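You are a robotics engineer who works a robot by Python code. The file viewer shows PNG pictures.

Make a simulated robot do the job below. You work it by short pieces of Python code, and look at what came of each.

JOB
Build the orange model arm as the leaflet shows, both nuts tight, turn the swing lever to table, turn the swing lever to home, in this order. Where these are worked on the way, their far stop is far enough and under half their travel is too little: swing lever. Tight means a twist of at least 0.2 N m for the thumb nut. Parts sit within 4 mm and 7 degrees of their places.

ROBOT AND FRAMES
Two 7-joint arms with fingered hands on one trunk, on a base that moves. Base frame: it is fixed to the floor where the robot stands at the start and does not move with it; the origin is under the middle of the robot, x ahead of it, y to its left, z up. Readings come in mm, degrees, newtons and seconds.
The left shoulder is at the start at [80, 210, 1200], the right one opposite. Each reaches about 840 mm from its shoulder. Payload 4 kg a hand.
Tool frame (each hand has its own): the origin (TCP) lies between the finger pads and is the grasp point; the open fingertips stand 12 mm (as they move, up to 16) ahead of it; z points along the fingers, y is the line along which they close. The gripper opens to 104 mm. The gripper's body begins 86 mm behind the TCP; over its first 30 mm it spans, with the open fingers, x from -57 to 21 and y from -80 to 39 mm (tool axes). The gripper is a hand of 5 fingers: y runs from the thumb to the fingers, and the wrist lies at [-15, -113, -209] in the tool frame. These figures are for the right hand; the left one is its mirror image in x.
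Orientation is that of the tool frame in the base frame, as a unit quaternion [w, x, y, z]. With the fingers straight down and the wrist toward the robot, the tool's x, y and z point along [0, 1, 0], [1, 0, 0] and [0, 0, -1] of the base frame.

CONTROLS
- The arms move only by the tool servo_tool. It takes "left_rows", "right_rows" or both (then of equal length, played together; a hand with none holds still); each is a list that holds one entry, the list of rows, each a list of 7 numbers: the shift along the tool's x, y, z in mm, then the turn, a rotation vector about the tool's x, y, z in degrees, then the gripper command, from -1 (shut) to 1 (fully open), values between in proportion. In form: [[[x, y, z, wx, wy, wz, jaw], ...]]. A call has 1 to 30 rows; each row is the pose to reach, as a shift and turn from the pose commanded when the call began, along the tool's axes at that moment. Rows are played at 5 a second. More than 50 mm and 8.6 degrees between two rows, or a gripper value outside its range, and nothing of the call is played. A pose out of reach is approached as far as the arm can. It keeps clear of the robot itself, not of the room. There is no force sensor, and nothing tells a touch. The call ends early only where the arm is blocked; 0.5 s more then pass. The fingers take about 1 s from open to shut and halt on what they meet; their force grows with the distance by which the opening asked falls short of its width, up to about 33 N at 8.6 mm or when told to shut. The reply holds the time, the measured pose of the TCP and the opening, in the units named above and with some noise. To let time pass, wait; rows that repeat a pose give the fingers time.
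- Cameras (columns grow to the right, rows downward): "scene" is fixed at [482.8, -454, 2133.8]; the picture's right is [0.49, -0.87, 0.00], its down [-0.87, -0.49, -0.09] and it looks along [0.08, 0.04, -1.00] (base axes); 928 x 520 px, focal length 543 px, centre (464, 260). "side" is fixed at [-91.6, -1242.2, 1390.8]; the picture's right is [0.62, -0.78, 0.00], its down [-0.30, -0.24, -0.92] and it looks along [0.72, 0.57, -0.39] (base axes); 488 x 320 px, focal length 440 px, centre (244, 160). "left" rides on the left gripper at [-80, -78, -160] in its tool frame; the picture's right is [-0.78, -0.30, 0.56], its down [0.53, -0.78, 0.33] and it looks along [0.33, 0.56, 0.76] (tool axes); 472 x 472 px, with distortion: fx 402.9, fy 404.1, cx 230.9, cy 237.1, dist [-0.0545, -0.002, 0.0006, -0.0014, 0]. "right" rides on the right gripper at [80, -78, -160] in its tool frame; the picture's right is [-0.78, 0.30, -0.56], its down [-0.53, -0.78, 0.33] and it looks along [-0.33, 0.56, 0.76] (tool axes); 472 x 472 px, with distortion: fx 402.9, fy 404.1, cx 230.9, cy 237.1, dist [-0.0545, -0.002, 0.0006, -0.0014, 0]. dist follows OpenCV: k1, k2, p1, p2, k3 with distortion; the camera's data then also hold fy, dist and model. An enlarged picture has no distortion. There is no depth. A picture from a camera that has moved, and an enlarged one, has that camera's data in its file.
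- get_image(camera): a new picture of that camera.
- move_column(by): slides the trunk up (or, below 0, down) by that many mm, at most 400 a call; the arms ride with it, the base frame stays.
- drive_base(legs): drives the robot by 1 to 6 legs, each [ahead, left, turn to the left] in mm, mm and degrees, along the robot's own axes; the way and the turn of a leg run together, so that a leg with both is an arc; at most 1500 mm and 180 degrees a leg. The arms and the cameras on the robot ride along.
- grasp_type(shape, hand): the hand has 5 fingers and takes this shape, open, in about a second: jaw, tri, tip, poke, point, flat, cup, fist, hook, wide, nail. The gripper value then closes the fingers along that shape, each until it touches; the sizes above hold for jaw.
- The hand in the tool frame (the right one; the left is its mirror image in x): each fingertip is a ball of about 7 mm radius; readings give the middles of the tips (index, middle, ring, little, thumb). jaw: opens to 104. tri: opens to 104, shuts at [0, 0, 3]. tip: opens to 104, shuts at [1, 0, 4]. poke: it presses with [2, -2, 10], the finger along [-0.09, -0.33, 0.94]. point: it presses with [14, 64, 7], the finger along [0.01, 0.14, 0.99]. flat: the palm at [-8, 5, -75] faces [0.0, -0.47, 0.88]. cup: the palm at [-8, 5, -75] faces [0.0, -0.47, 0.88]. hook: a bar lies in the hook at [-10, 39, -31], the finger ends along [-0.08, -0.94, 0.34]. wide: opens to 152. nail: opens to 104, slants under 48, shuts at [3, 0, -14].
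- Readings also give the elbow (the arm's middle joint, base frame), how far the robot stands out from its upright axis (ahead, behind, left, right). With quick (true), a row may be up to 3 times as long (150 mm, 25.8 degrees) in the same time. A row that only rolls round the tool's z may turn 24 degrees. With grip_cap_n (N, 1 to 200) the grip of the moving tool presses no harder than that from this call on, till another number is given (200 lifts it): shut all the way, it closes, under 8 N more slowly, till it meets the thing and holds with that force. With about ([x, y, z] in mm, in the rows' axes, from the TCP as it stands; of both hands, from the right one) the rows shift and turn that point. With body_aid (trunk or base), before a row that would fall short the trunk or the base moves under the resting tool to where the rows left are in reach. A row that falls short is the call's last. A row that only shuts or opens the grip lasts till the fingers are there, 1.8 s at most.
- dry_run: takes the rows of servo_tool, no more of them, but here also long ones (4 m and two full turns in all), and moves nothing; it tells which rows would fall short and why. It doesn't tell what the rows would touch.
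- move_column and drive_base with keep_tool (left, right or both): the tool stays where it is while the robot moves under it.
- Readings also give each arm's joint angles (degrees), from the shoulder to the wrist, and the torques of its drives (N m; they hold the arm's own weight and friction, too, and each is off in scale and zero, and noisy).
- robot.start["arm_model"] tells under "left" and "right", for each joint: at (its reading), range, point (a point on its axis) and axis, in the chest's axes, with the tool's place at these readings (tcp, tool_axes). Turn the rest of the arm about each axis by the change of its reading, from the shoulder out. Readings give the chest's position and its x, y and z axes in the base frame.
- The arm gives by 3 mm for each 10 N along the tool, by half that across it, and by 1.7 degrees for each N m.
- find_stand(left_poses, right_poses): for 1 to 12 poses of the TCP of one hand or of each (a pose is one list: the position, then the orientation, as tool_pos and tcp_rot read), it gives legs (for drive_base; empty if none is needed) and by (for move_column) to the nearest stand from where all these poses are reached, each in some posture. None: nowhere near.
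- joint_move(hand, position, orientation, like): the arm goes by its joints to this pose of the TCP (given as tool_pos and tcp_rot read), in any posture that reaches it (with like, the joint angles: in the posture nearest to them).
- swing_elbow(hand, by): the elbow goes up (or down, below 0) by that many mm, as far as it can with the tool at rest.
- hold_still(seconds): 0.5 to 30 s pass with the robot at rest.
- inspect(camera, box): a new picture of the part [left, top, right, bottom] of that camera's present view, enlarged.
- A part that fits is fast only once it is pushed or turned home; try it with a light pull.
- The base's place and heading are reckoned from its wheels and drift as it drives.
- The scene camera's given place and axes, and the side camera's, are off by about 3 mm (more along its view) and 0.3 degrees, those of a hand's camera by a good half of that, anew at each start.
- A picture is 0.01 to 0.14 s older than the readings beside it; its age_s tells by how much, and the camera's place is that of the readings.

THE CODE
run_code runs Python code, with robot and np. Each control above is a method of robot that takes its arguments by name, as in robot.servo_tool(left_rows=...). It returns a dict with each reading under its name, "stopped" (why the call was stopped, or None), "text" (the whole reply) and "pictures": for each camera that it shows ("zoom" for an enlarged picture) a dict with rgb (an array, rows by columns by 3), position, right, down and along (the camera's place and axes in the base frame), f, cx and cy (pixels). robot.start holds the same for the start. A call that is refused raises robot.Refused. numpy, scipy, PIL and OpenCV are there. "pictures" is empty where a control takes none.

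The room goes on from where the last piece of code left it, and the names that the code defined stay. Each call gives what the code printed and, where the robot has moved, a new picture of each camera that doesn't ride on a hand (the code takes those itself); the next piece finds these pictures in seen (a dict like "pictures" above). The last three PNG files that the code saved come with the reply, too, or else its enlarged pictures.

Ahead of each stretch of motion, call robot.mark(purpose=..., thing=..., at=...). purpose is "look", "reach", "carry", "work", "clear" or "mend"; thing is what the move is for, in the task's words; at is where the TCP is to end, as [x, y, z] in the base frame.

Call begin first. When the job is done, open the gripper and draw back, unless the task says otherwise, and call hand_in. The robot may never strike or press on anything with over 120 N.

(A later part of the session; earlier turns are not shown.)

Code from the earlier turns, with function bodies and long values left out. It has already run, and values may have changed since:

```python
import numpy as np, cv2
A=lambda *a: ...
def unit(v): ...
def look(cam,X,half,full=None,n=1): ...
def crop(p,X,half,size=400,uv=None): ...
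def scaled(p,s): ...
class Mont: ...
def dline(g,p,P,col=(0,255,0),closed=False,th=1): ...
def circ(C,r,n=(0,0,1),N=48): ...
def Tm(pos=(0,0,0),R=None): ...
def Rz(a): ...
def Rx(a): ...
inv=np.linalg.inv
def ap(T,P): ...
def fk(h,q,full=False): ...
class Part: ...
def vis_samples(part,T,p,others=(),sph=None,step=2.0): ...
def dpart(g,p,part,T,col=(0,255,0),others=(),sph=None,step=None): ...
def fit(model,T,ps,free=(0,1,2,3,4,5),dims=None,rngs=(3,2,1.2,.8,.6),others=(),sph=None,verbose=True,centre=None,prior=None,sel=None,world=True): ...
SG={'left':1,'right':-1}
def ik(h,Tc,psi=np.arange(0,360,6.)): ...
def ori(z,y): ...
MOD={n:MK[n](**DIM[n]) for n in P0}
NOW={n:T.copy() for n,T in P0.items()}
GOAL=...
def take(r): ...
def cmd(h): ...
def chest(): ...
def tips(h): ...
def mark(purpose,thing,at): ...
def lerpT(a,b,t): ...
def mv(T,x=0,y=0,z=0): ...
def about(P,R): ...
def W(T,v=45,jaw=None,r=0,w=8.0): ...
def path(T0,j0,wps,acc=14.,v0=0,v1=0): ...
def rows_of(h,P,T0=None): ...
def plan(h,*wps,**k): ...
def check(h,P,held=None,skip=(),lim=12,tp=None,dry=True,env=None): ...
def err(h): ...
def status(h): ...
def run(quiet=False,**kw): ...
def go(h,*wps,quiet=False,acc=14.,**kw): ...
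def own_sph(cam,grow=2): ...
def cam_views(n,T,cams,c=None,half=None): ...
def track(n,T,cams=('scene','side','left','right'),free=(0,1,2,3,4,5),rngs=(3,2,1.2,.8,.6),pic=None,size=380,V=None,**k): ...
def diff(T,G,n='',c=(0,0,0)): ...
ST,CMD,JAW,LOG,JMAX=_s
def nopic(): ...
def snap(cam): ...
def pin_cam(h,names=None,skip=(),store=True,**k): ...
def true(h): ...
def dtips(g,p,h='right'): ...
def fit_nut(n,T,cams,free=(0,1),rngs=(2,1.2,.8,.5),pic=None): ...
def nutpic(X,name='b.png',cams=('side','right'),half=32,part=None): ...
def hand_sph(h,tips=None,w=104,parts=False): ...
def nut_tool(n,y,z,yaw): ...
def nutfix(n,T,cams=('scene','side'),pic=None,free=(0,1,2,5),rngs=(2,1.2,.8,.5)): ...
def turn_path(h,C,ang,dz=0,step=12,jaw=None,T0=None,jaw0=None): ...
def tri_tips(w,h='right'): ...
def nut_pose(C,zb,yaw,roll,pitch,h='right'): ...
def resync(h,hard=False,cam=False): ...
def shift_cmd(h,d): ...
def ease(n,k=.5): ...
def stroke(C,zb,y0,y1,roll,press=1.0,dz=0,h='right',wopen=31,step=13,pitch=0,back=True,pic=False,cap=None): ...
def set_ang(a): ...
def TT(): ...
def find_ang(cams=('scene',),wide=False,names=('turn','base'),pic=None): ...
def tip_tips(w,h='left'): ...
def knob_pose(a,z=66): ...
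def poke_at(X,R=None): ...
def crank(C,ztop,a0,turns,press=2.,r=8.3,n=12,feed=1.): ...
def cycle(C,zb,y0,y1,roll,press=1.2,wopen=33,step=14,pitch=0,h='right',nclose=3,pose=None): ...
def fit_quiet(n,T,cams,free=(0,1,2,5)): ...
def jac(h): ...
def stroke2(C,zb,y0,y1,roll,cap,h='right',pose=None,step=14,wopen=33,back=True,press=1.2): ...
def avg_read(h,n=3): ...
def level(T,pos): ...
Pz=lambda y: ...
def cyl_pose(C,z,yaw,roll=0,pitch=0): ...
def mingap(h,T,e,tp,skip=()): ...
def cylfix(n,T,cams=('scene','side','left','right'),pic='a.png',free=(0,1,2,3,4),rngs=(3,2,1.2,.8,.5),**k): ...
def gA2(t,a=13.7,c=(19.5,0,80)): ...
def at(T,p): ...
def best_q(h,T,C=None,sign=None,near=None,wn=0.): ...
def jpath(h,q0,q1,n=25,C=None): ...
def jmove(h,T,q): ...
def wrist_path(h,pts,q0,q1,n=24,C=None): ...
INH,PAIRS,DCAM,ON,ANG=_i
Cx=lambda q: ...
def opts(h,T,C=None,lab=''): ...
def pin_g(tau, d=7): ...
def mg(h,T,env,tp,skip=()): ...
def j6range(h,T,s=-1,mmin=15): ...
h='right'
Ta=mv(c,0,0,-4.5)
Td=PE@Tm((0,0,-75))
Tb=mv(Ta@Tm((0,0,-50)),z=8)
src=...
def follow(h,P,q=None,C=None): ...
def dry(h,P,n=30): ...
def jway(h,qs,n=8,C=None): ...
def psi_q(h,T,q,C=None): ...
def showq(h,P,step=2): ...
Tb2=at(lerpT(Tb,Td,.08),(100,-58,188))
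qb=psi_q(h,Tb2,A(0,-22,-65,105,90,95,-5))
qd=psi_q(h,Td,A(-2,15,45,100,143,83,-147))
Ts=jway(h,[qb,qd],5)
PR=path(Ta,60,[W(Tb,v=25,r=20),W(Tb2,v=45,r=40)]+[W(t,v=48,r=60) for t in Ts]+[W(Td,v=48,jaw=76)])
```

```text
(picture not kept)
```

```python
GP=pin_g(-20,6.5)
for yaw in(-30,-10):
    pk=level(NOW['blue2'],NOW['blue2'][:3,3]) if False else Tm(NOW['blue2'][:3,3])
    PK=pk@Tm(R=Rz(yaw))@GP; PU=GOAL['blue1']@Tm(R=Rz(-125))@GP; PUh=mv(PU,y=-52.5-18)
    PL1=plan('left',W(mv(PK,z=32),v=30,jaw=34)); up=mv(PK,z=48)
    q1=best_q('left',up,None,-1,A(68,13,-33,87,41,-74,-24),.1)[0]; q2=best_q('left',PUh,None,-1,A(-20,-31,-26,110,-51,-40,-59),.1)[0]; Ts=jway('left',[q1,q2],5)
    print(q1.round(),q2.round(),[t[:3,3].round() for t in Ts])
    PL2=path(mv(PK,z=32),34,[W(PK),W(up,r=10)]+[W(t,r=60) for t in Ts]+[W(PUh),W(PU)])
    check('left',PL1+PL2,tp=lambda j:tip_tips(j,'left'),skip=('blue2',),dry=False,lim=20); print(dry('left',PL1+PL2)); showq('left',PL1+PL2,3)
nopic()
```

```text
[ 75.  37. -56.  76.  69. -83. -38.] [-41. -31. -30. 110. -67. -54. -39.] [array([-170.,  122.,   61.]), array([-66.,  80.,  27.]), array([-10.,  11.,  20.]), array([  4., -56.,  43.])]
left 33 rows; margin 23 end q [-23. -28. -27. 110. -52. -40. -60.] gaps {'yel2/tip': (13.9, 15), 'foot/tip': (-5.5, 21), 'table/tip': (6.1, 21), 'turn/f0': (-16.2, 23), 'base/th': (-28.7, 20), 'nut1/f0': (-13.7, 19), 'other arm': (-95.5, 31), 'base/f0': (-12.3, 19), 'A2/palm': (-24.7, 21), 'nut1/f1': (-10.0, 20), 'motor/f0': (-14.8, 21), 'nut1/f3': (1.1, 21), 'nut2/th': (-1.2, 24), 'motor/f2': (-17.9, 22), 'A2/f2': (-22.4, 22), 'base/f2': (-13.1, 23), 'motor/f3': (-10.6, 23), 'A2/f3': (-9.5, 23), 'turn/tip': (-14.9, 24), 'base/tip': (-5.6, 26), 'nut2/tip': (1.3, 26), 'nut2/f0': (8.9, 30), 'A2/tip': (13.6, 32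)}
left hand would fall short: row 19, 20, 21, 22, 23, 24, 25, 26, 27, 28, 29, 30 (row 19: the arm would meet the other arm; short by 6.0 mm and 2.0 degrees; the last pose is in reach with the trunk moved by -100.0 mm; with body_aid the robot looks for a place from which the rows are in reach)
   [-280.   51.  168.] [  81   82 -107   89  120  -64  -82] 26
   [-289.   72.  145.] [ 84  67 -96  83 106 -68 -65] 23
   [-299.   97.  118.] [ 84  52 -83  77  91 -71 -48] 23
   [-306.  111.  102.] [ 82  46 -76  74  82 -71 -38] 25
   [-306.  111.  100.] [ 80  41 -67  74  75 -76 -39] 27
   [-194.  118.   71.] [ 66  31 -67  84  53 -73 -34] 41
   [-81.  82.  33.] [ 52  17 -73  91  23 -69 -32] 46
   [-19.  19.  23.] [ 44  -9 -69  97 -12 -64 -48] 50
   [ -0. -40.  39.] [ 19 -26 -52 103 -37 -51 -56] 40
   [  2. -86.  74.] [ -7 -35 -41 108 -59 -43 -51] 31
   [  0. -66.  97.] [-22 -33 -31 110 -60 -40 -55] 33
[ 71.  22. -39.  88.  49. -83. -26.] [-41. -31. -30. 110. -67. -54. -39.] [array([-193.,  106.,   62.]), array([-110.,   62.,   30.]), array([-58.,   5.,  26.]), array([-26., -51.,  50.])]
left 37 rows; margin 18 end q [-23. -28. -27. 110. -52. -40. -60.] gaps {'blue1/f2': (17.1, 13), 'yel2/tip': (11.3, 17), 'rack/tip': (18.7, 18), 'foot/tip': (-0.7, 23), 'other arm': (-96.3, 25), 'table/tip': (10.8, 23), 'turn/f0': (-15.5, 26), 'base/palm': (-18.4, 24), 'nut1/f0': (15.9, 22), 'A2/palm': (-26.3, 25), 'nut1/f1': (15.3, 23), 'nut1/f2': (19.5, 24), 'base/f2': (-24.1, 25), 'nut2/palm': (15.3, 25), 'motor/f1': (17.7, 25), 'nut2/f0': (-6.7, 29), 'motor/palm': (12.9, 26), 'A2/f3': (-21.4, 26), 'turn/tip': (-12.1, 27), 'base/f3': (-14.0, 27), 'base/f0': (-12.8, 28), 'nut2/f1': (-6.1, 28), 'nut2/tip': (-11.8, 30), 'base/tip': (3.0, 36), 'A2/tip': (13.6, 36)}
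left hand would fall short: row 20, 21, 22, 23, 24, 25, 26, 27, 28, 29, 30 (row 20: the arm would meet the other arm; short by 14.0 mm and 5.0 degrees; the last pose is in reach with the trunk moved by -100.0 mm; with body_aid the robot looks for a place from which the rows are in reach)
   [-280.   51.  169.] [  82   80 -105   89  118  -65  -81] 25
   [-287.   67.  150.] [ 87  61 -90  87  98 -72 -62] 20
   [-295.   86.  129.] [ 89  44 -77  86  79 -75 -44] 18
   [-303.  105.  108.] [ 88  31 -66  86  62 -73 -27] 19
   [-306.  111.   96.] [ 83  25 -56  86  54 -75 -25] 24
   [-283.  110.  107.] [ 78  23 -54  90  49 -78 -23] 29
   [-178.   95.   57.] [ 64  11 -59  95  24 -74 -26] 41
   [-107.   55.   32.] [ 52  -3 -61  99   0 -70 -35] 45
   [-64.   9.  29.] [ 37 -17 -55 102 -22 -61 -46] 45
   [-36. -33.  43.] [ 14 -26 -46 105 -39 -53 -48] 40
   [-16. -74.  69.] [ -6 -33 -40 108 -57 -45 -47] 33
   [  0. -96.  97.] [-22 -37 -35 111 -68 -41 -48] 29
   [  0. -38.  97.] [-23 -28 -27 110 -52 -40 -60] 37
at 654 s; pictures: scene, side, n.png
```

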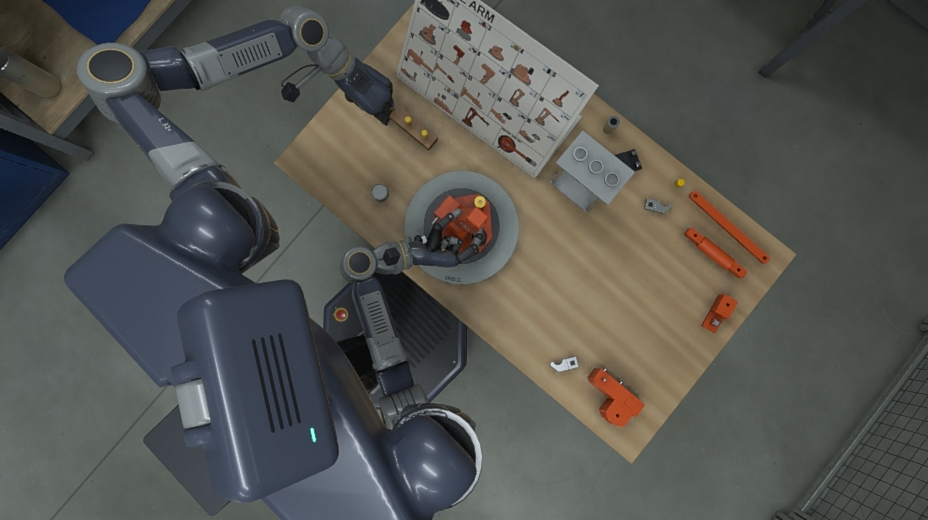

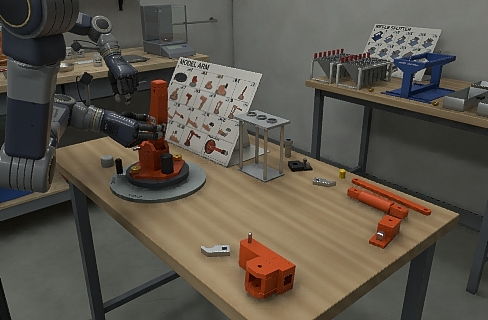

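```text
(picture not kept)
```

```python
mark('work','lower arm A2',Ta)
go('right',W(Ta,v=3),acc=3,quiet=True)
mark('clear','lower arm A2',Tb)
run(True,right=[(Ta,45),(Ta,60),(Ta,60)])
PK=Tm(NOW['blue2'][:3,3],Rz(-20))@GP
PL1=plan('left',W(mv(PK,z=30),v=14,w=5,jaw=36))
PL1=[(cmd('left'),JAW['left'])]*(len(PR)-len(PL1))+PL1
mark('reach','blue pin',mv(PK,z=30))
run(right=PR,left=PL1)
del INH['A2']
find_ang(('scene','side'))
T=track('A2',NOW['A2'],('scene','side'),pic='a.png'); diff(T,GOAL['A2'],'hole'); diff(T,GOAL['A2'],'top',(40,0,172))
```

```text
left t 661.8 at [-306.13  110.44  101.85] off [-0.48 -0.66  1.78] [-0.08 -0.13 -0.01] w 36.3 q [  81.   79. -122.   80.  131.  -30.  -40.]
right t 661.8 at [535.32 -95.4  120.24] off [-2.05  0.2   0.4 ] [-0.23 -0.3   0.2 ] w 76.5 q [  37.   10.   -1.  101.  150.   89. -139.]
turntable at 0.10
A2 ['scene', 'side'] fit: n [337, 277] med 0.16 in 0.77 moved [ 0.47 -0.76  0.71 -0.03  0.6  -0.16] sd [0.26 0.1  0.13 0.07 0.13 0.16] 
hole off [-0.29 -0.74  0.93] turn [-0.03  0.6  -0.07]
top off [ 1.52 -0.7   0.5 ] turn [-0.03  0.6  -0.07]
at 662 s; pictures: scene, side, a.png
```

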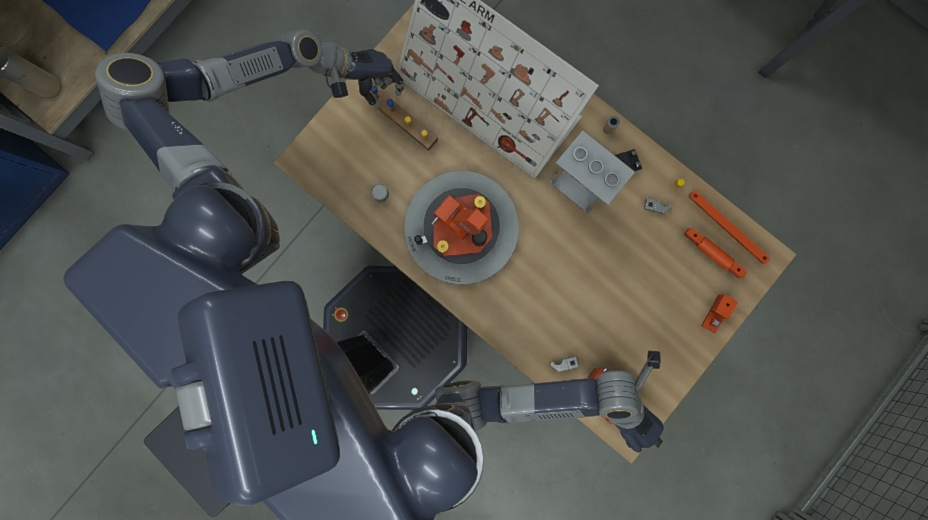

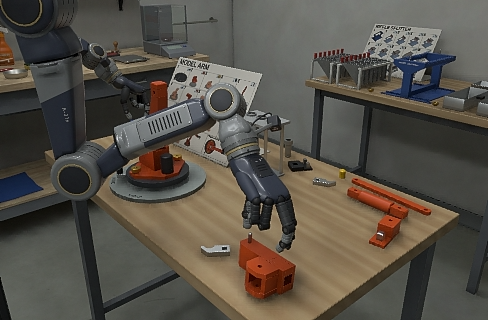

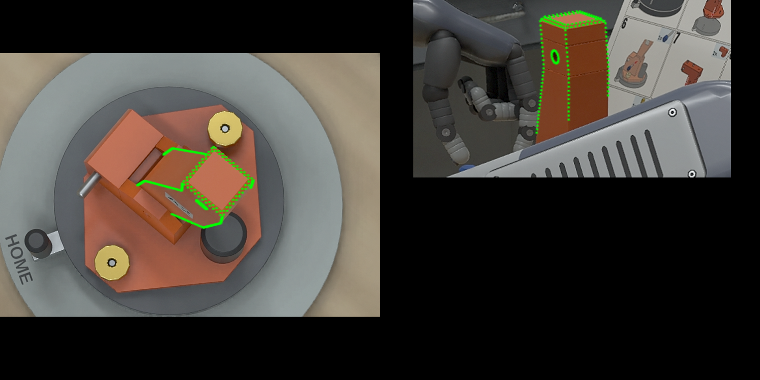

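```python
h='left'
pin_cam(h,store=True,pic='a.png')
resync(h,cam=True); Tt=true(h); diff(Tt,mv(PK,z=30),'hand'); diff(cmd(h),mv(PK,z=30),'cmd')
p=snap('left'); q=look('left',NOW['blue2'][:3,3]+(0,0,5),50)
Mont([p,q],2,'b.png',lambda g,p:(dpart(g,p,MOD['blue2'],NOW['blue2']),dtips(g,p,'left')),.7)
PU=GOAL['blue1']@Tm(R=Rz(-125))@GP; PUh=mv(PU,y=-52.5-18); up=mv(PK,z=46)
for via,f in(((-170,-60,150),.5),((-190,-40,150),.35),((-150,-70,150),.7)):
    PL2=plan(h,W(PK),W(up,r=10),W(at(lerpT(up,PUh,f),via),r=100),W(PUh))
    check('left',PL2,held=('blue2',inv(GP)),tp=tip_tips(15,'left'),dry=False,lim=20); print(dry('left',PL2))
showq(h,PL2)
```

```text
left sees ['blue2', 'yel1', 'yel2', 'elbow', 'A2'] n 229 med 0.08 in 0.97 delta [ 0.71 -1.03  2.14 -0.73 -0.7  -0.28] sd [0.54 1.83 2.19 1.33 0.71 0.52]
  used [ 0.51 -0.59  0.21 -0.04 -0.05 -0.04] hand shift [ 0.52 -0.39 -0.04]
hand off [ 0.1  -0.95  2.4 ] turn [-0.12 -0.18 -0.06]
cmd off [ 0.11 -0.56  1.36] turn [-0.03 -0.02 -0.01]
left 21 rows; margin 12 end q [-14. -42. -37. 110. -74. -34. -48.] gaps {'rack/held': (-10.2, 1), 'blue1/f2': (16.6, 1), 'table/held': (8.7, 1), 'base/held': (-2.5, 17)}
left hand would fall short: row 13, 14, 15, 16, 17, 18, 19, 20, 21 (row 13: the arm would meet the robot's body; short by 19.0 mm and 7.0 degrees; another posture of the arm reaches the last pose; with body_aid the robot looks for a place from which the rows are in reach)
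left 21 rows; margin 12 end q [-11. -44. -37. 110. -75. -32. -49.] gaps {'rack/held': (-10.2, 1), 'blue1/f2': (16.6, 1), 'table/held': (8.7, 1), 'base/held': (-2.5, 17), 'A2/held': (19.4, 17)}
left hand would fall short: row 12, 13, 14, 15, 16, 17, 18, 19, 20, 21 (row 12: the arm would meet the robot's body; short by 20.0 mm and 7.0 degrees; another posture of the arm reaches the last pose; with body_aid the robot looks for a place from which the rows are in reach)
left 21 rows; margin 12 end q [-14. -42. -37. 110. -74. -34. -48.] gaps {'rack/held': (-10.2, 1), 'blue1/f2': (16.5, 1), 'table/held': (8.6, 1), 'base/held': (5.3, 17)}
left hand would fall short: row 14, 15, 16, 17, 18, 19, 20, 21 (row 14: the arm would meet the robot's body; short by 23.0 mm and 8.0 degrees; another posture of the arm reaches the last pose; with body_aid the robot looks for a place from which the rows are in reach)
   [-306.  111.   95.] [  85   68 -110   79  109  -39  -31] 22
   [-306.  111.   99.] [ 87  40 -75  79  73 -68 -29] 20
   [-283.   85.  121.] [ 70  17 -38  94  47 -88 -45] 27
   [-256.   53.  127.] [ 37   4   0 107  37 -92 -62] 23
   [-229.   22.  133.] [ 33  -8   0 119  34 -87 -75] 28
   [-202.  -10.  139.] [ 19 -22   5 128  32 -76 -86] 19
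   [-170.  -39.  141.] [  0 -38   7 134  25 -55 -88] 13
   [-131.  -65.  137.] [-15 -49  -4 134  -2 -36 -75] 13
   [-83. -86. 126.] [-18 -50 -19 127 -39 -31 -59] 16
   [ -25. -102.  106.] [-15 -45 -32 115 -66 -33 -50] 21
   [   0. -109.   97.] [-14 -42 -37 110 -74 -34 -48] 24
at 662 s; pictures: scene, side, a.png, b.png
```

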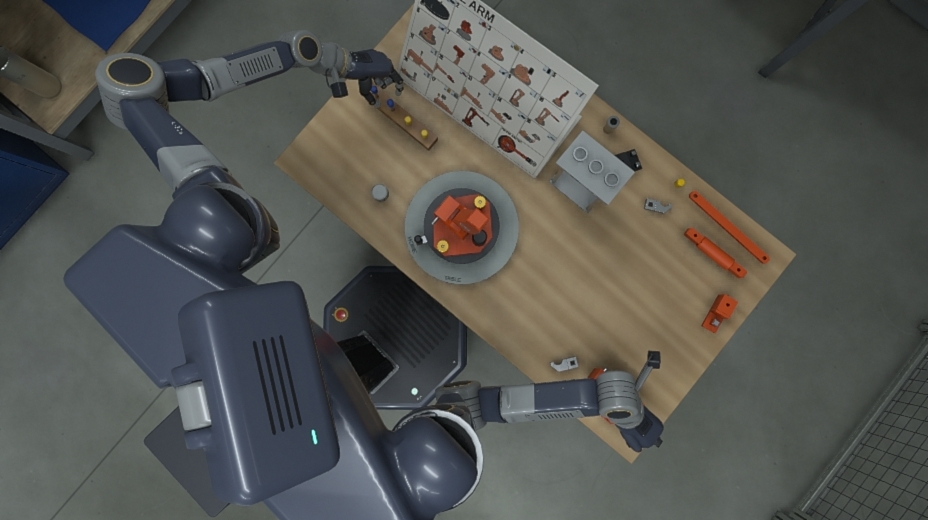

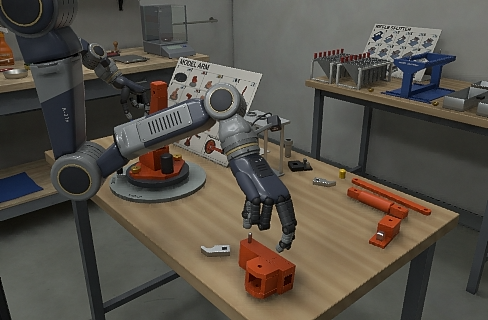

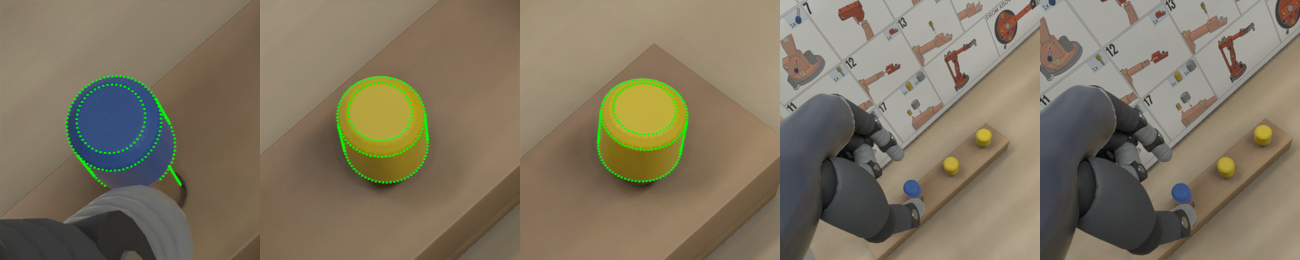

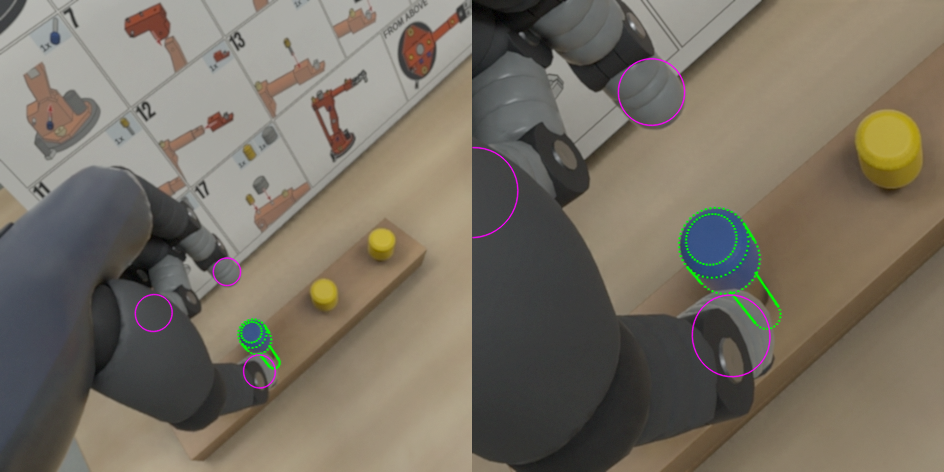

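```python
src='''
_vs0=vis_samples
def vis_samples(part,T,p,others=(),sph=None,step=2.0):
    x,t,cn,ok=_vs0(part,T,p,others,sph,step); v=ap(T,x)-p['position']
    return x,t,cn,ok&((v@p['along'])>.6*np.linalg.norm(v,axis=1))
def swing(h,by):
    r=take(robot.swing_elbow(hand=h,by=float(by))); print('elbow',r['stopped'],A(ST[h+'_joint angles']).round(),'t',ST['t'],'off',*err(h))
'''
open('held.py','a').write(src); exec(src)
mark('reach','blue pin',mv(PK,z=30))
swing('left',-230)
pin_cam(h,store=False); resync(h,cam=True); diff(true(h),mv(PK,z=30),'hand'); diff(cmd(h),mv(PK,z=30),'cmd')
for via,f in(((-170,-60,150),.5),((-150,-70,150),.7),((-130,-70,160),.5)):
    PL2=plan(h,W(PK),W(up,r=10),W(at(lerpT(up,PUh,f),via),r=100),W(PUh),W(PU))
    print(dry('left',PL2))
nopic()
```

```text
elbow None [ 73.  27. -44.  80.  57. -83. -36.] t 664.1 off [1.66 0.28 0.08] [-0.23 -0.08  0.06]
left sees ['yel1', 'yel2', 'blue2'] n 223 med 0.08 in 0.97 delta [ 0.81  0.29 -1.15 -0.81 -0.71 -0.24] sd [0.66 0.8  2.01 1.34 0.89 0.55]
  used [ 0.33  0.1   0.16  0.01 -0.03 -0.02] hand shift [0.3  0.11 0.14]
hand off [ 2.07 -0.17  1.57] turn [-0.25 -0.13  0.03]
cmd off [ 0.89 -0.19  1.08] turn [-0.06 -0.04 -0.02]
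every row is in reach
every row is in reach
every row is in reach
at 664 s; pictures: scene, side, n.png
```

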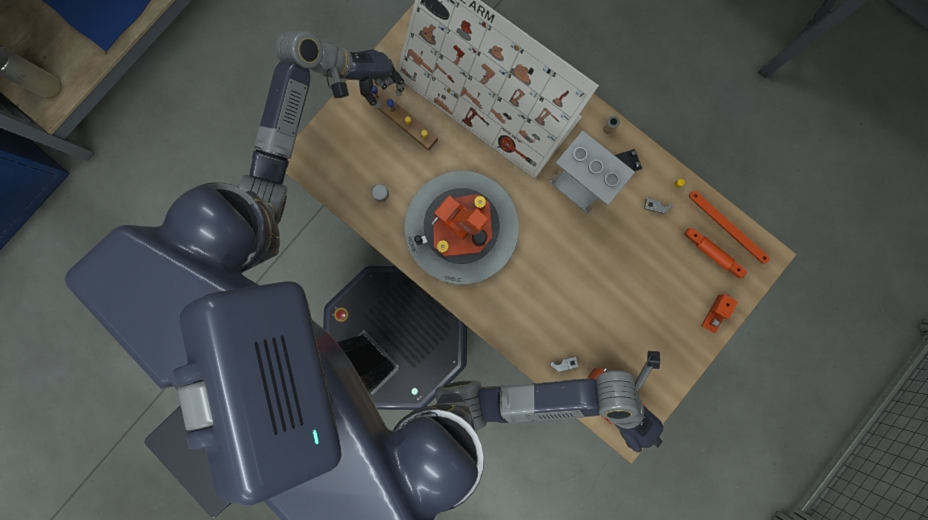

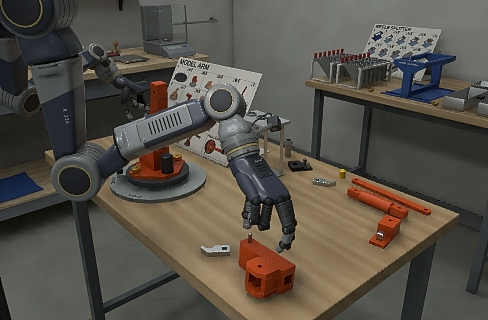

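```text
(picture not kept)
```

```python
go(h,W(mv(PK,-.4,0,0),v=12,jaw=30),acc=6)
pin_cam(h,store=False); resync(h,cam=True); Tt=true(h); diff(Tt,PK,'hand')
print('head centre in tool',ap(inv(Tt),ap(NOW['blue2'],(0,0,-8.3))),'tips',tips(h)[[0,4]])
q=look('left',NOW['blue2'][:3,3]+(0,0,-8),35); q2=crop(look('scene',NOW['blue2'][:3,3],50),NOW['blue2'][:3,3],50,472)
Mont([q,q2],2,'b.png',lambda g,p:(dpart(g,p,MOD['blue2'],NOW['blue2']),dtips(g,p,'left')),.7)
```

```text
left t 665.6 at [-306.13  111.45   71.5 ] off [-0.09  0.35  1.43] [-0.08 -0.13 -0.02] w 31.4 q [ 73.  26. -44.  75.  56. -79. -40.]
left sees ['blue2', 'yel1', 'yel2'] n 237 med 0.09 in 0.97 delta [ 0.31  1.14 -1.66 -0.8  -0.62 -0.3 ] sd [0.53 0.74 1.48 1.44 0.72 0.56]
  used [-0.23  0.76  0.01  0.05  0.02  0.01] hand shift [-0.21  0.72  0.03]
hand off [-0.7   1.07  1.46] turn [-0.04 -0.11 -0.01]
head centre in tool [ 0.08 -0.87  6.85] tips [[ -0.5  22.    4.3]
 [ -0.1 -23.1   3.3]]
at 666 s; pictures: scene, side, b.png
```

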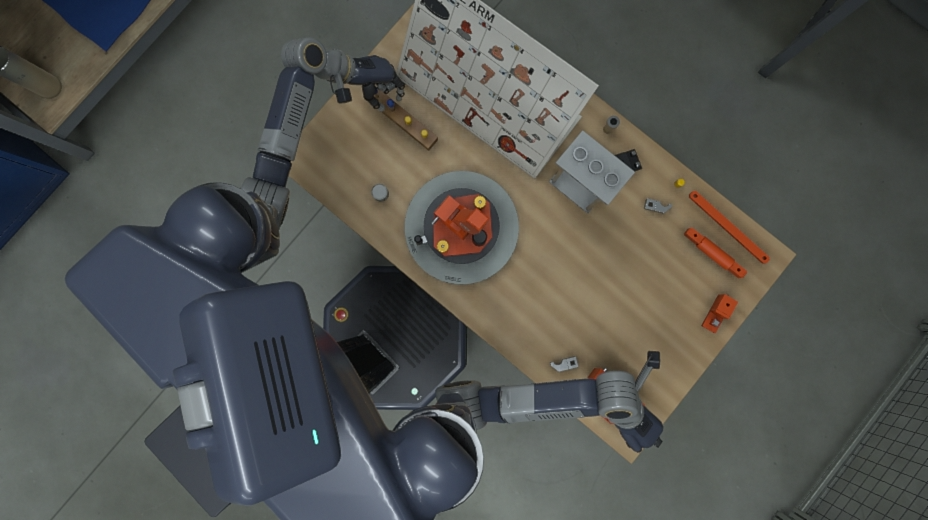

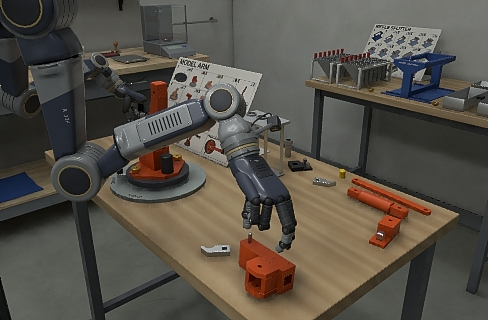

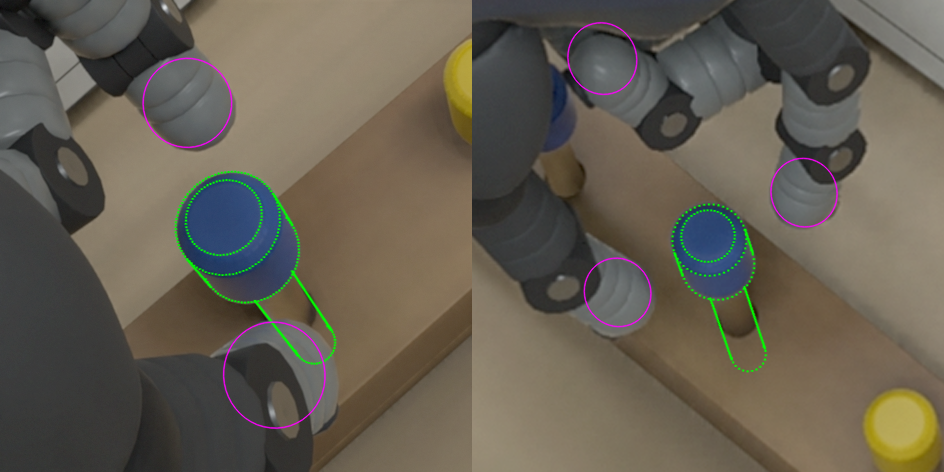

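```python
c=mv(cmd(h),0,-.3,-1.4)
run(left=[(c,22),(c,12),(c,0),(c,0)],grip_cap_n=10)
print(tips(h)[[0,4]])
mark('carry','blue pin',PUh)
upc=mv(c,z=34)
go(h,W(upc,v=12),acc=5)
pin_cam(h,store=False,skip=('blue2',)); resync(h,cam=True)
T=cylfix('blue2',mv(NOW['blue2'],z=34),('left','scene','side'))
INH['blue2']=inv(true(h))@T; print(INH['blue2'],inv(GP),sep='\n'); print(tips(h)[[0,4]])
```

```text
left t 667.5 at [-305.47  112.89   69.7 ] off [0.69 1.59 0.54] [-0.1  -0.12 -0.02] w 15.1 q [ 73.  26. -44.  75.  56. -79. -40.]
[[ -0.6  13.4   2.6]
 [  0.4 -12.1   1.6]]
left t 669.1 at [-305.05  110.01  103.6 ] off [ 1.11 -1.3   0.44] [-0.1  -0.12 -0.02] w 15.2 q [ 73.  27. -44.  80.  56. -83. -36.]
left sees ['yel1', 'yel2'] n 158 med 0.08 in 0.99 delta [ 2.05 -0.54 -1.01 -1.13 -0.85 -0.42] sd [1.18 1.11 2.62 2.19 1.53 0.67]
  used [ 1.37 -0.57  0.25 -0.04 -0.1  -0.05] hand shift [ 1.23 -0.45  0.11]
blue2 ['left', 'scene', 'side'] fit: n [52, 97, 23] med 0.19 in 0.85 moved [-0.18  0.57 -0.39 -0.06  1.69] sd [0.15 0.18 0.27 0.3  0.22] 
   at [-303.7   111.31  106.97] axis [ 1.31  0.93 57.28]
[[-0.87  0.33 -0.36 -0.66]
 [ 0.34  0.94  0.02  1.69]
 [ 0.35 -0.1  -0.93 -3.23]
 [ 0.    0.    0.    1.  ]]
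[[-0.94 -0.   -0.34 -2.22]
 [ 0.    1.    0.    0.  ]
 [ 0.34 -0.   -0.94 -2.71]
 [ 0.    0.    0.    1.  ]]
[[ -0.6  13.4   2.6]
 [ -0.5 -12.    2.2]]
at 669 s; pictures: scene, side, a.png
```

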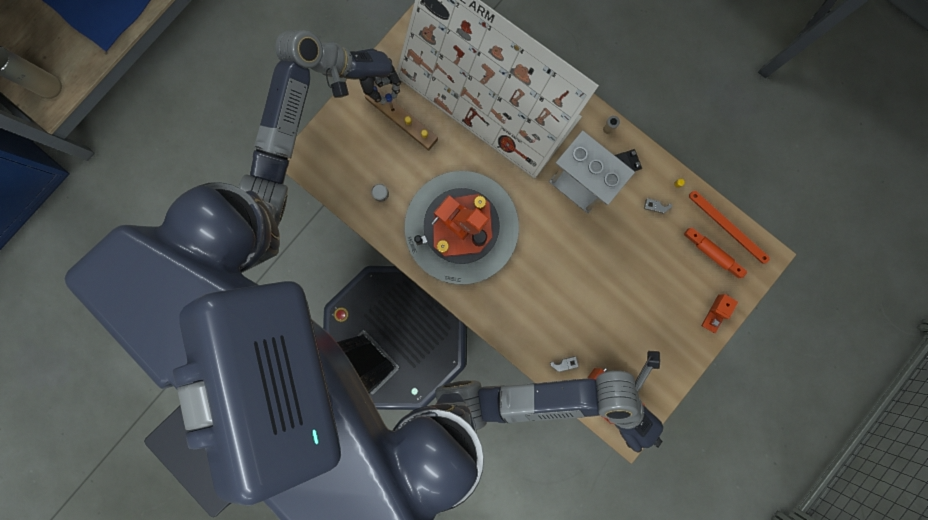

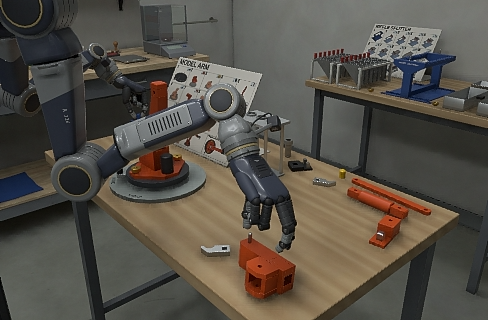

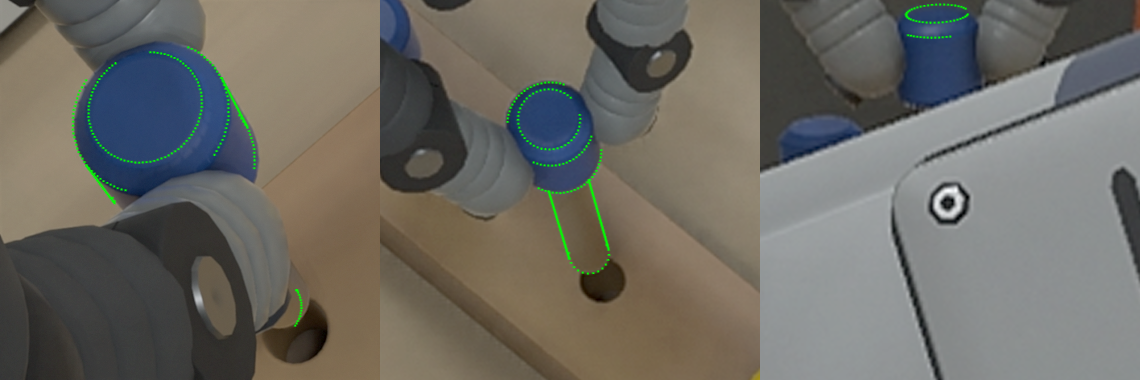

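```python
def pin_inh(T):
    """the held pin's pose with its roll taken from the planned grip"""
    G=inv(GP); z=T[:3,2]; y=unit(G[:3,1]-z*(G[:3,1]@z)); return Tm(T[:3,3],ori(z,y))
INH['blue2']=pin_inh(INH['blue2']); del NOW['blue2']
GB=GOAL['blue1']@Tm(R=Rz(-125)); PU=GB@inv(INH['blue2']); PUh=mv(PU,y=-52.5-12)
c=cmd(h); up=mv(c,z=22)
PL2=plan(h,W(up,v=25,r=15),W(at(lerpT(up,PUh,.6),(-140,-75,160)),r=100),W(mv(PUh,-25,-12,12),r=20),W(PUh,v=15))
check('left',PL2,held=('blue2',INH['blue2']),dry=False,lim=25); print(dry('left',PL2))
mark('carry','blue pin',PUh); run(left=PL2)
pin_cam(h,pic='b.png'); resync(h,cam=True)
T=cylfix('blue2',true(h)@INH['blue2'],('left','scene','side'))
diff(T,GB,'tip',(0,0,-69)); diff(T,GB,'head')
```

```text
left 20 rows; margin 9 end q [-17. -40. -35. 112. -66. -37. -53.] gaps {'rack/held': (19.7, 0), 'base/held': (9.5, 16), 'nut2/tip': (19.1, 19), 'A2/held': (22.6, 19)}
every row is in reach
left t 676.4 at [  -3.03 -101.32   92.4 ] off [-0.9   1.28 -3.88] [ 0.27 -0.07 -0.29] w 14.1 q [ -1. -50. -36. 111. -66. -21. -64.]
left sees ['base', 'turn', 'foot', 'wrist', 'nut2', 'jawL', 'A2'] n 1992 med 0.21 in 0.68 delta [ 0.82 -0.63 -1.78 -0.07  0.08 -0.08] sd [0.12 0.23 0.12 0.07 0.03 0.04]
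  used [ 0.57 -0.09 -1.12 -0.06  0.07 -0.07] hand shift [ 0.49  0.12 -0.83]
blue2 ['left', 'scene'] fit: n [60, 108] med 0.22 in 0.66 moved [-1.64 -1.63 -1.   -4.53  2.65] sd [ 0.19  0.16  0.17  0.41 11.23] 
   at [  -2.5  -106.05   92.1 ] axis [ -0.62 -57.13   4.35]
tip off [ -1.69 -64.86  -8.93] turn [-4.33  2.64 -0.35]
head off [ -1.99 -64.66  -3.7 ] turn [-4.33  2.64 -0.35]
at 676 s; pictures: scene, side, b.png, a.png
```

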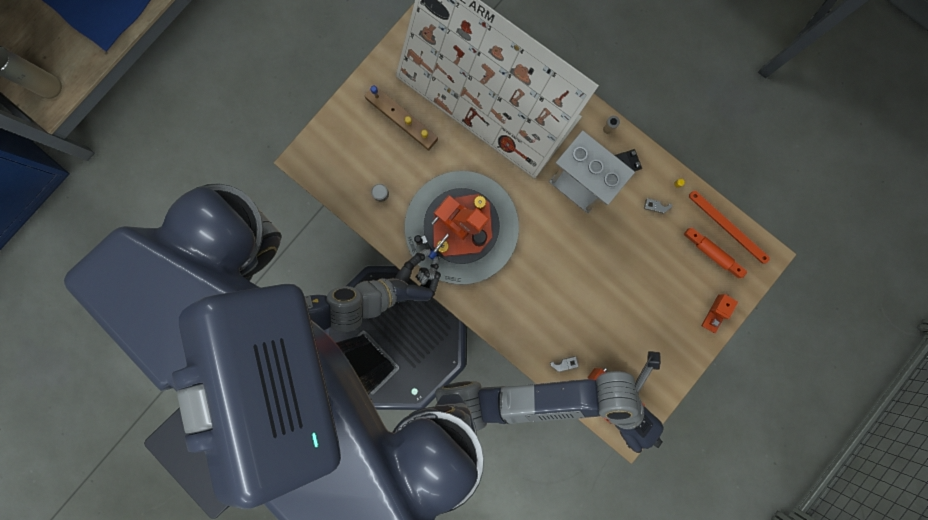

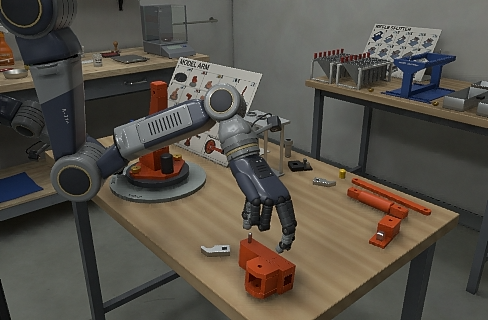

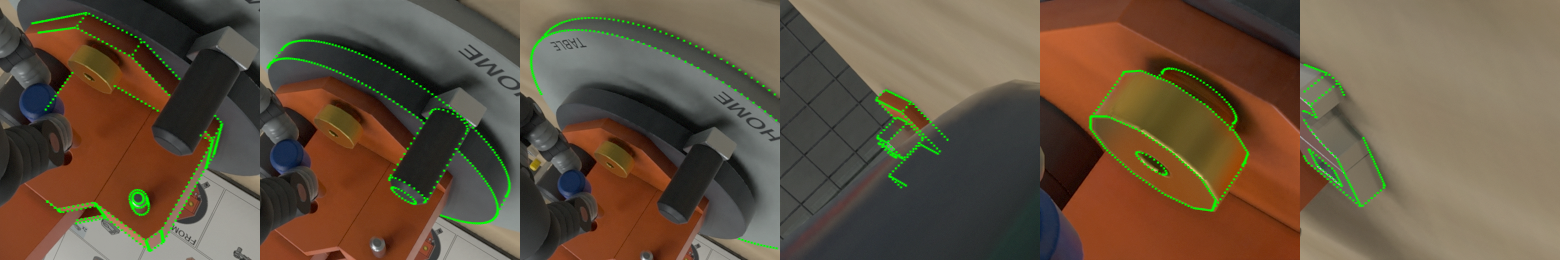

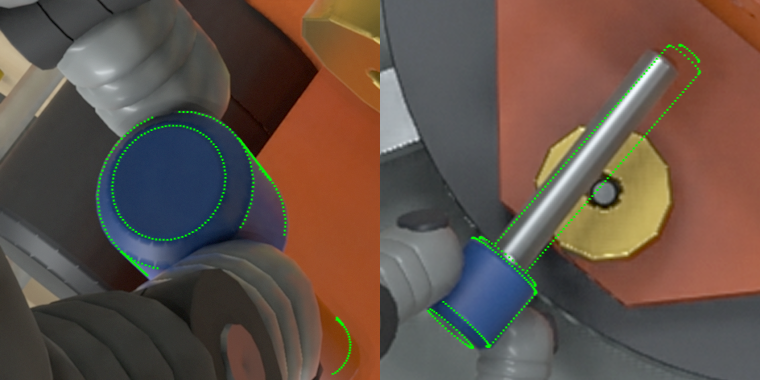

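```python
print(ST['chest position'],ST['right_elbow'] if 'right_elbow' in ST else [k for k in ST]); status('right'); print(tips('left')[[0,4]])
best=[]
V=cam_views('blue2',T,('left','scene'))
for dr in(0,-5,-10,-15,-20):
  for dz in (0,3):
    T1=about(ap(T,(0,0,-6)),Rz(dz)@Rx(dr))@T
    T1=track('blue2',T1,V=V,free=(0,1,2,3,5),rngs=(2,1.2,.8,.5)); print('    tip',ap(T1,(0,0,-69)),'head',T1[:3,3]); best.append(T1)
Mont([crop(V[1],ap(T,(0,0,-35)),50,500),look('left',ap(T,(0,0,-35)),35),crop(look('side',ap(T,(0,0,-35)),70),ap(T,(0,0,-35)),70,472)],3,'a.png',gamma=.7)
```

```text
[269.5, -285.6, 1350.0] [303.2, -536.2, 1051.0]
right t 676.4 at [537.39 -95.84 118.82] off [-0.04 -0.25 -0.9 ] [-0.02 -0.17  0.19] w 76.5 q [  37.   10.   -1.  102.  150.   89. -139.]
[[ -1.2  14.1   3.5]
 [  0.  -12.7   2.7]]
blue2 ['left', 'scene'] fit: n [60, 108] med 0.20 in 0.73 moved [-0.03 -0.02 -0.01  0.06  0.27] sd [0.16 0.16 0.16 0.33 0.35] 
    tip [ -1.95 -37.27  86.89] head [  -2.37 -106.07   92.05]
blue2 ['left', 'scene'] fit: n [69, 127] med 0.16 in 0.83 moved [ 0.45  0.07  0.32  0.77 -0.28] sd [0.12 0.14 0.14 0.28 0.3 ] 
    tip [ -4.43 -37.2   87.65] head [  -1.91 -106.01   91.96]
blue2 ['left', 'scene'] fit: n [64, 110] med 0.20 in 0.73 moved [-0.03  0.28  2.47  5.06  0.25] sd [0.17 0.16 0.16 0.32 0.37] 
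    tip [ -1.94 -37.27  86.9 ] head [  -2.38 -106.08   92.06]
blue2 ['left', 'scene'] fit: n [56, 129] med 0.17 in 0.79 moved [ 0.01 -0.86 -0.88 -1.27  0.52] sd [0.11 0.16 0.22 0.39 0.27] 
    tip [ -5.32 -38.96  79.78] head [  -1.87 -106.7    92.49]
blue2 ['left', 'scene'] fit: n [56, 100] med 0.26 in 0.64 moved [ 0.24 -0.08  2.11  4.5  -0.38] sd [0.17 0.23 0.55 1.06 0.39] 
    tip [ -1.3  -38.56  80.78] head [  -2.49 -106.53   92.59]
blue2 ['left', 'scene'] fit: n [40, 144] med 0.16 in 0.79 moved [-0.11 -0.91  0.21  1.06  0.97] sd [0.11 0.13 0.38 0.63 0.25] 
    tip [ -5.63 -39.87  76.86] head [  -1.74 -106.91   92.72]
blue2 ['left', 'scene'] fit: n [56, 97] med 0.21 in 0.70 moved [ 0.36  0.73  4.65  9.91 -0.45] sd [0.19 0.21 0.51 0.95 0.39] 
    tip [ -1.14 -38.43  81.18] head [  -2.41 -106.48   92.5 ]
blue2 ['left', 'scene'] fit: n [38, 141] med 0.17 in 0.80 moved [-0.12 -0.19  2.6   6.1   1.02] sd [0.11 0.14 0.39 0.65 0.27] 
    tip [ -5.59 -39.87  76.89] head [  -1.74 -106.92   92.71]
blue2 ['left', 'scene'] fit: n [37, 92] med 0.24 in 0.67 moved [-0.    1.05  2.85  7.42  0.8 ] sd [0.18 0.29 0.86 1.55 0.45] 
    tip [ -2.22 -40.06  72.7 ] head [  -2.06 -106.07   92.79]
blue2 ['left', 'scene'] fit: n [37, 96] med 0.28 in 0.60 moved [ 0.58  0.76  1.69  5.29 -0.6 ] sd [0.15 0.21 0.56 0.93 0.36] 
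    tip [ -3.86 -40.77  70.32] head [  -1.98 -105.96   92.85]
at 676 s; pictures: a.png
```

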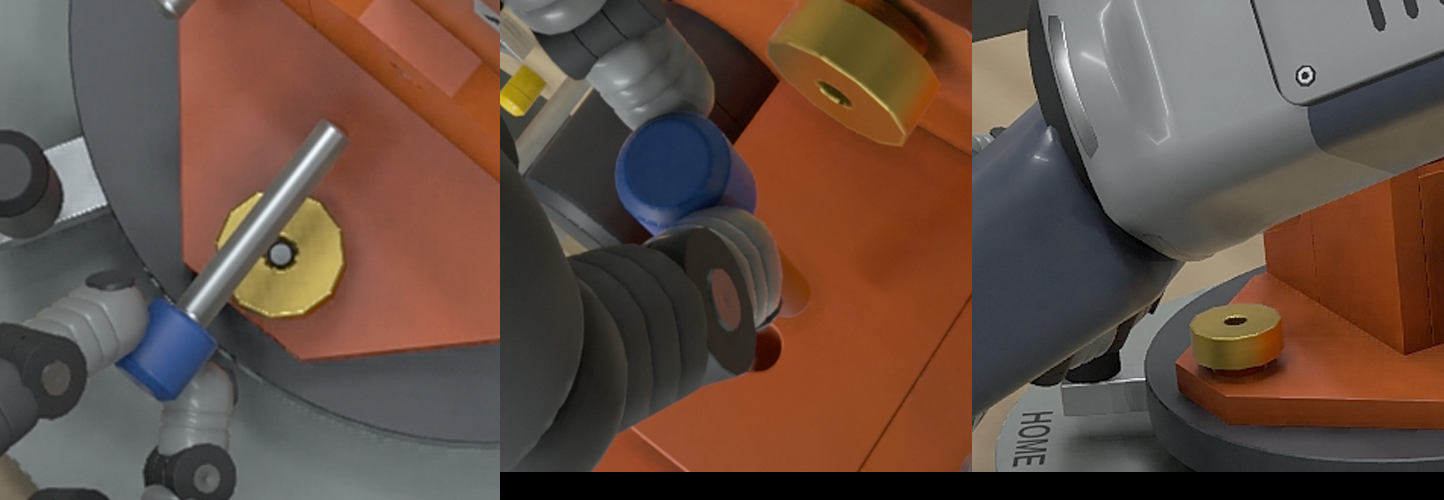

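```python
def avgz(cam,X,half,n=4):
    full=snap(cam); ps=[look(cam,X,half,full) for i in range(n)]; p=dict(ps[0]); p['rgb']=np.mean([q['rgb'] for q in ps],0).round().astype(np.uint8); return p
def stretch(p,lo=1,hi=99.5):
    q=dict(p); im=p['rgb'].astype(float); a,b=np.percentile(im,lo,axis=(0,1)),np.percentile(im,hi,axis=(0,1)); q['rgb']=np.clip((im-a)/(b-a)*255,0,255).astype(np.uint8); return q
X=A(-4,-40,86)
pl=avgz('left',X,20); ps=crop(avgz('scene',X,40),ap(T,(0,0,-40)),40,700)
pl=scaled(pl,700/472)
Mo=Mont([stretch(pl),ps],2,'a.png',gamma=.9)
cols=[(0,255,0),(255,255,0),(0,255,255)]
def dr_(g,p):
    for k,cc in zip((1,3,5),cols): dpart(g,p,MOD['blue2'],best[k],cc)
    dline(g,p,circ(ap(NOW['base'],(0,-25.3,59.8)),4.3,(0,1,0)),(255,0,255),True)
Mont([stretch(pl),ps],2,'b.png',dr_,gamma=.9)
```

```text
at 676 s; pictures: a.png, b.png
```

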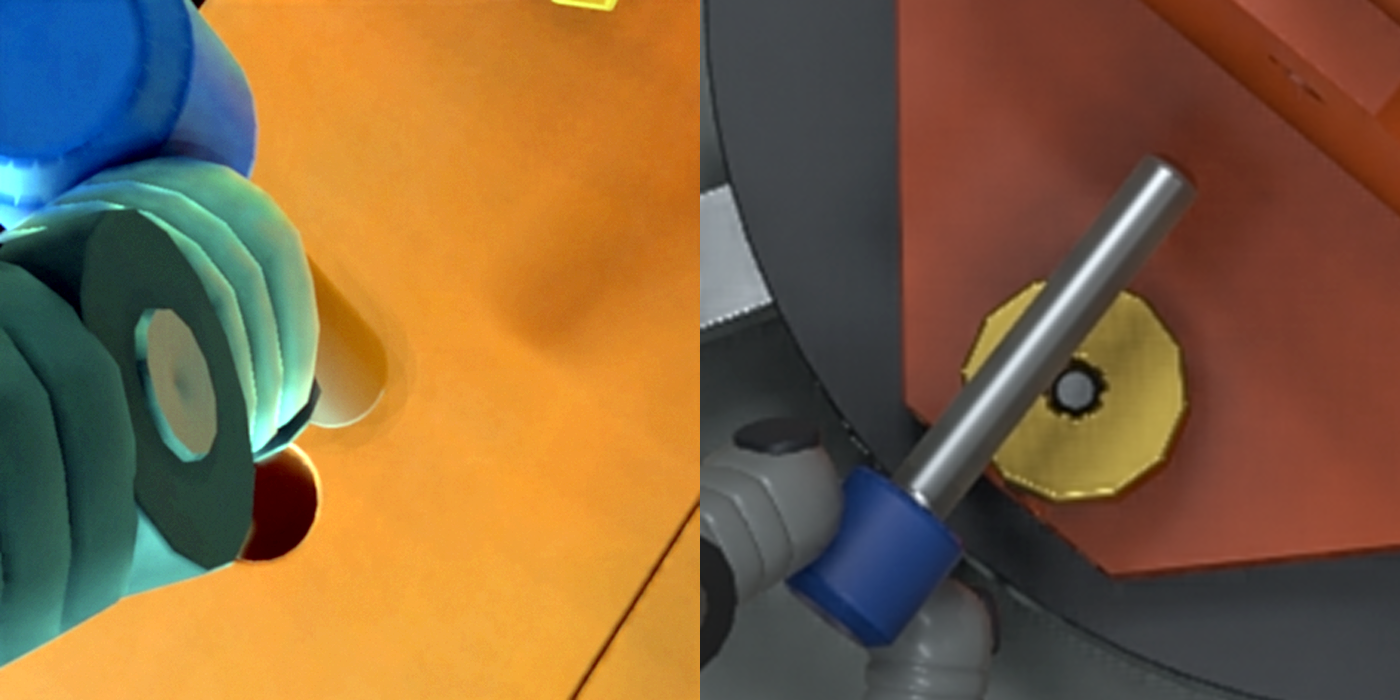

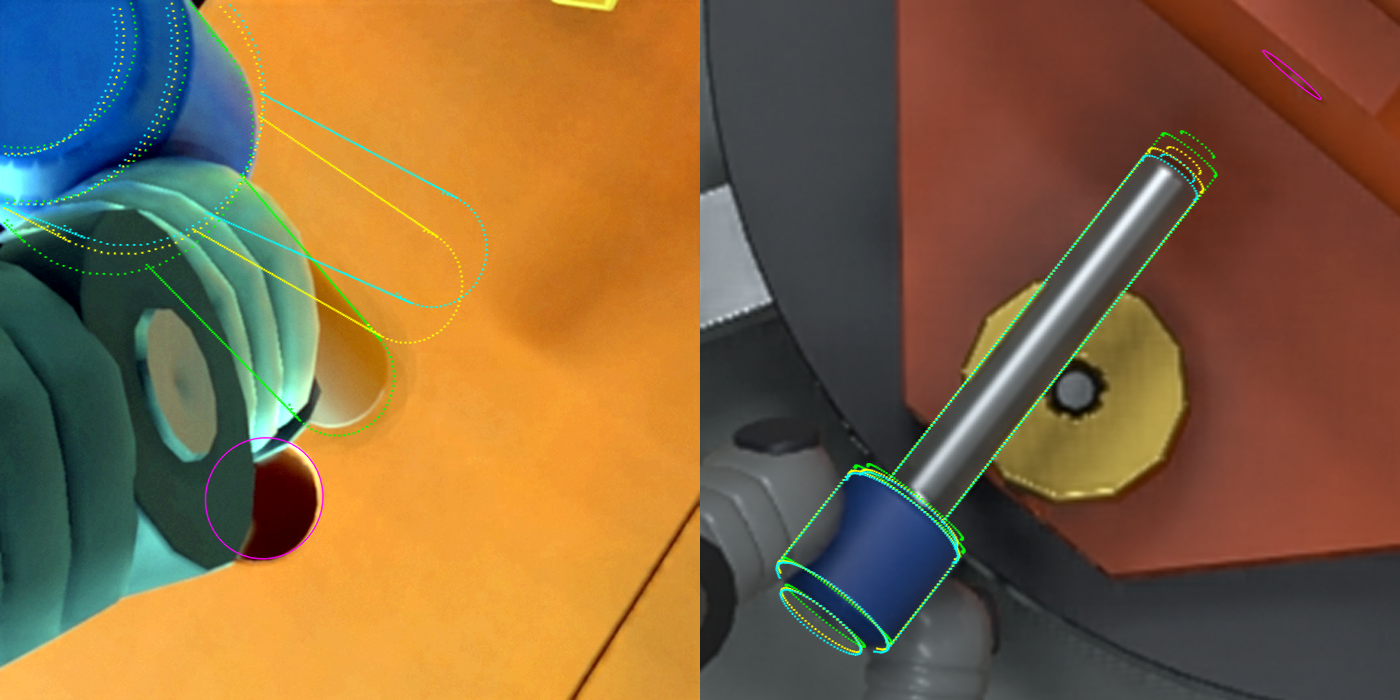

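```python
def m_pin(r=8,hh=17,rs=4,L=50,c=2,ct=1.):
    return Part().cyl((0,0),r,2,-hh,0,0.3,c).cyl((0,0),rs,2,-hh,-hh-L,0,ct)
Vl=stretch(avgz('left',ap(best[1],(0,0,-22)),26)); Vl['sph']=own_sph('left',1.5); Vs=avgz('scene',ap(best[1],(0,0,-35)),40); Vs['sph']=own_sph('scene',1.5)
Tp,d=fit(m_pin,best[1],[Vl,Vs],free=(0,1,2,3,5),dims=dict(r=7.9,hh=16.2,rs=3.9,L=50.3,c=2.2,ct=1.),rngs=(1.2,.8,.5,.4),centre=(0,0,-20))
mp=m_pin(**d); print(ap(Tp,(0,0,-d['hh']-d['L'])),Tp[:3,3])
Mont([scaled(Vl,700/472),crop(Vs,ap(Tp,(0,0,-35)),38,700)],2,'a.png',lambda g,p:dpart(g,p,mp,Tp,sph=p['sph']),.9)
Mont([crop(Vs,ap(Tp,(0,0,-64)),9,500),scaled(stretch(avgz('left',ap(NOW['base'],(0,-25.3,59.8)),8)),500/472)],2,'b.png')
```

```text
fit: n [77, 153] med 0.10 in 0.96 moved [-0.12  0.03  0.03 -0.15 -0.07] sd [0.1  0.17 0.11 0.28 0.25] {'r': 8.05, 'hh': 15.98, 'rs': 3.8, 'L': 49.85, 'c': 2.09, 'ct': 1.36}
[ -4.38 -40.33  87.75] [  -2.05 -105.98   92.03]
at 676 s; pictures: a.png, b.png
```

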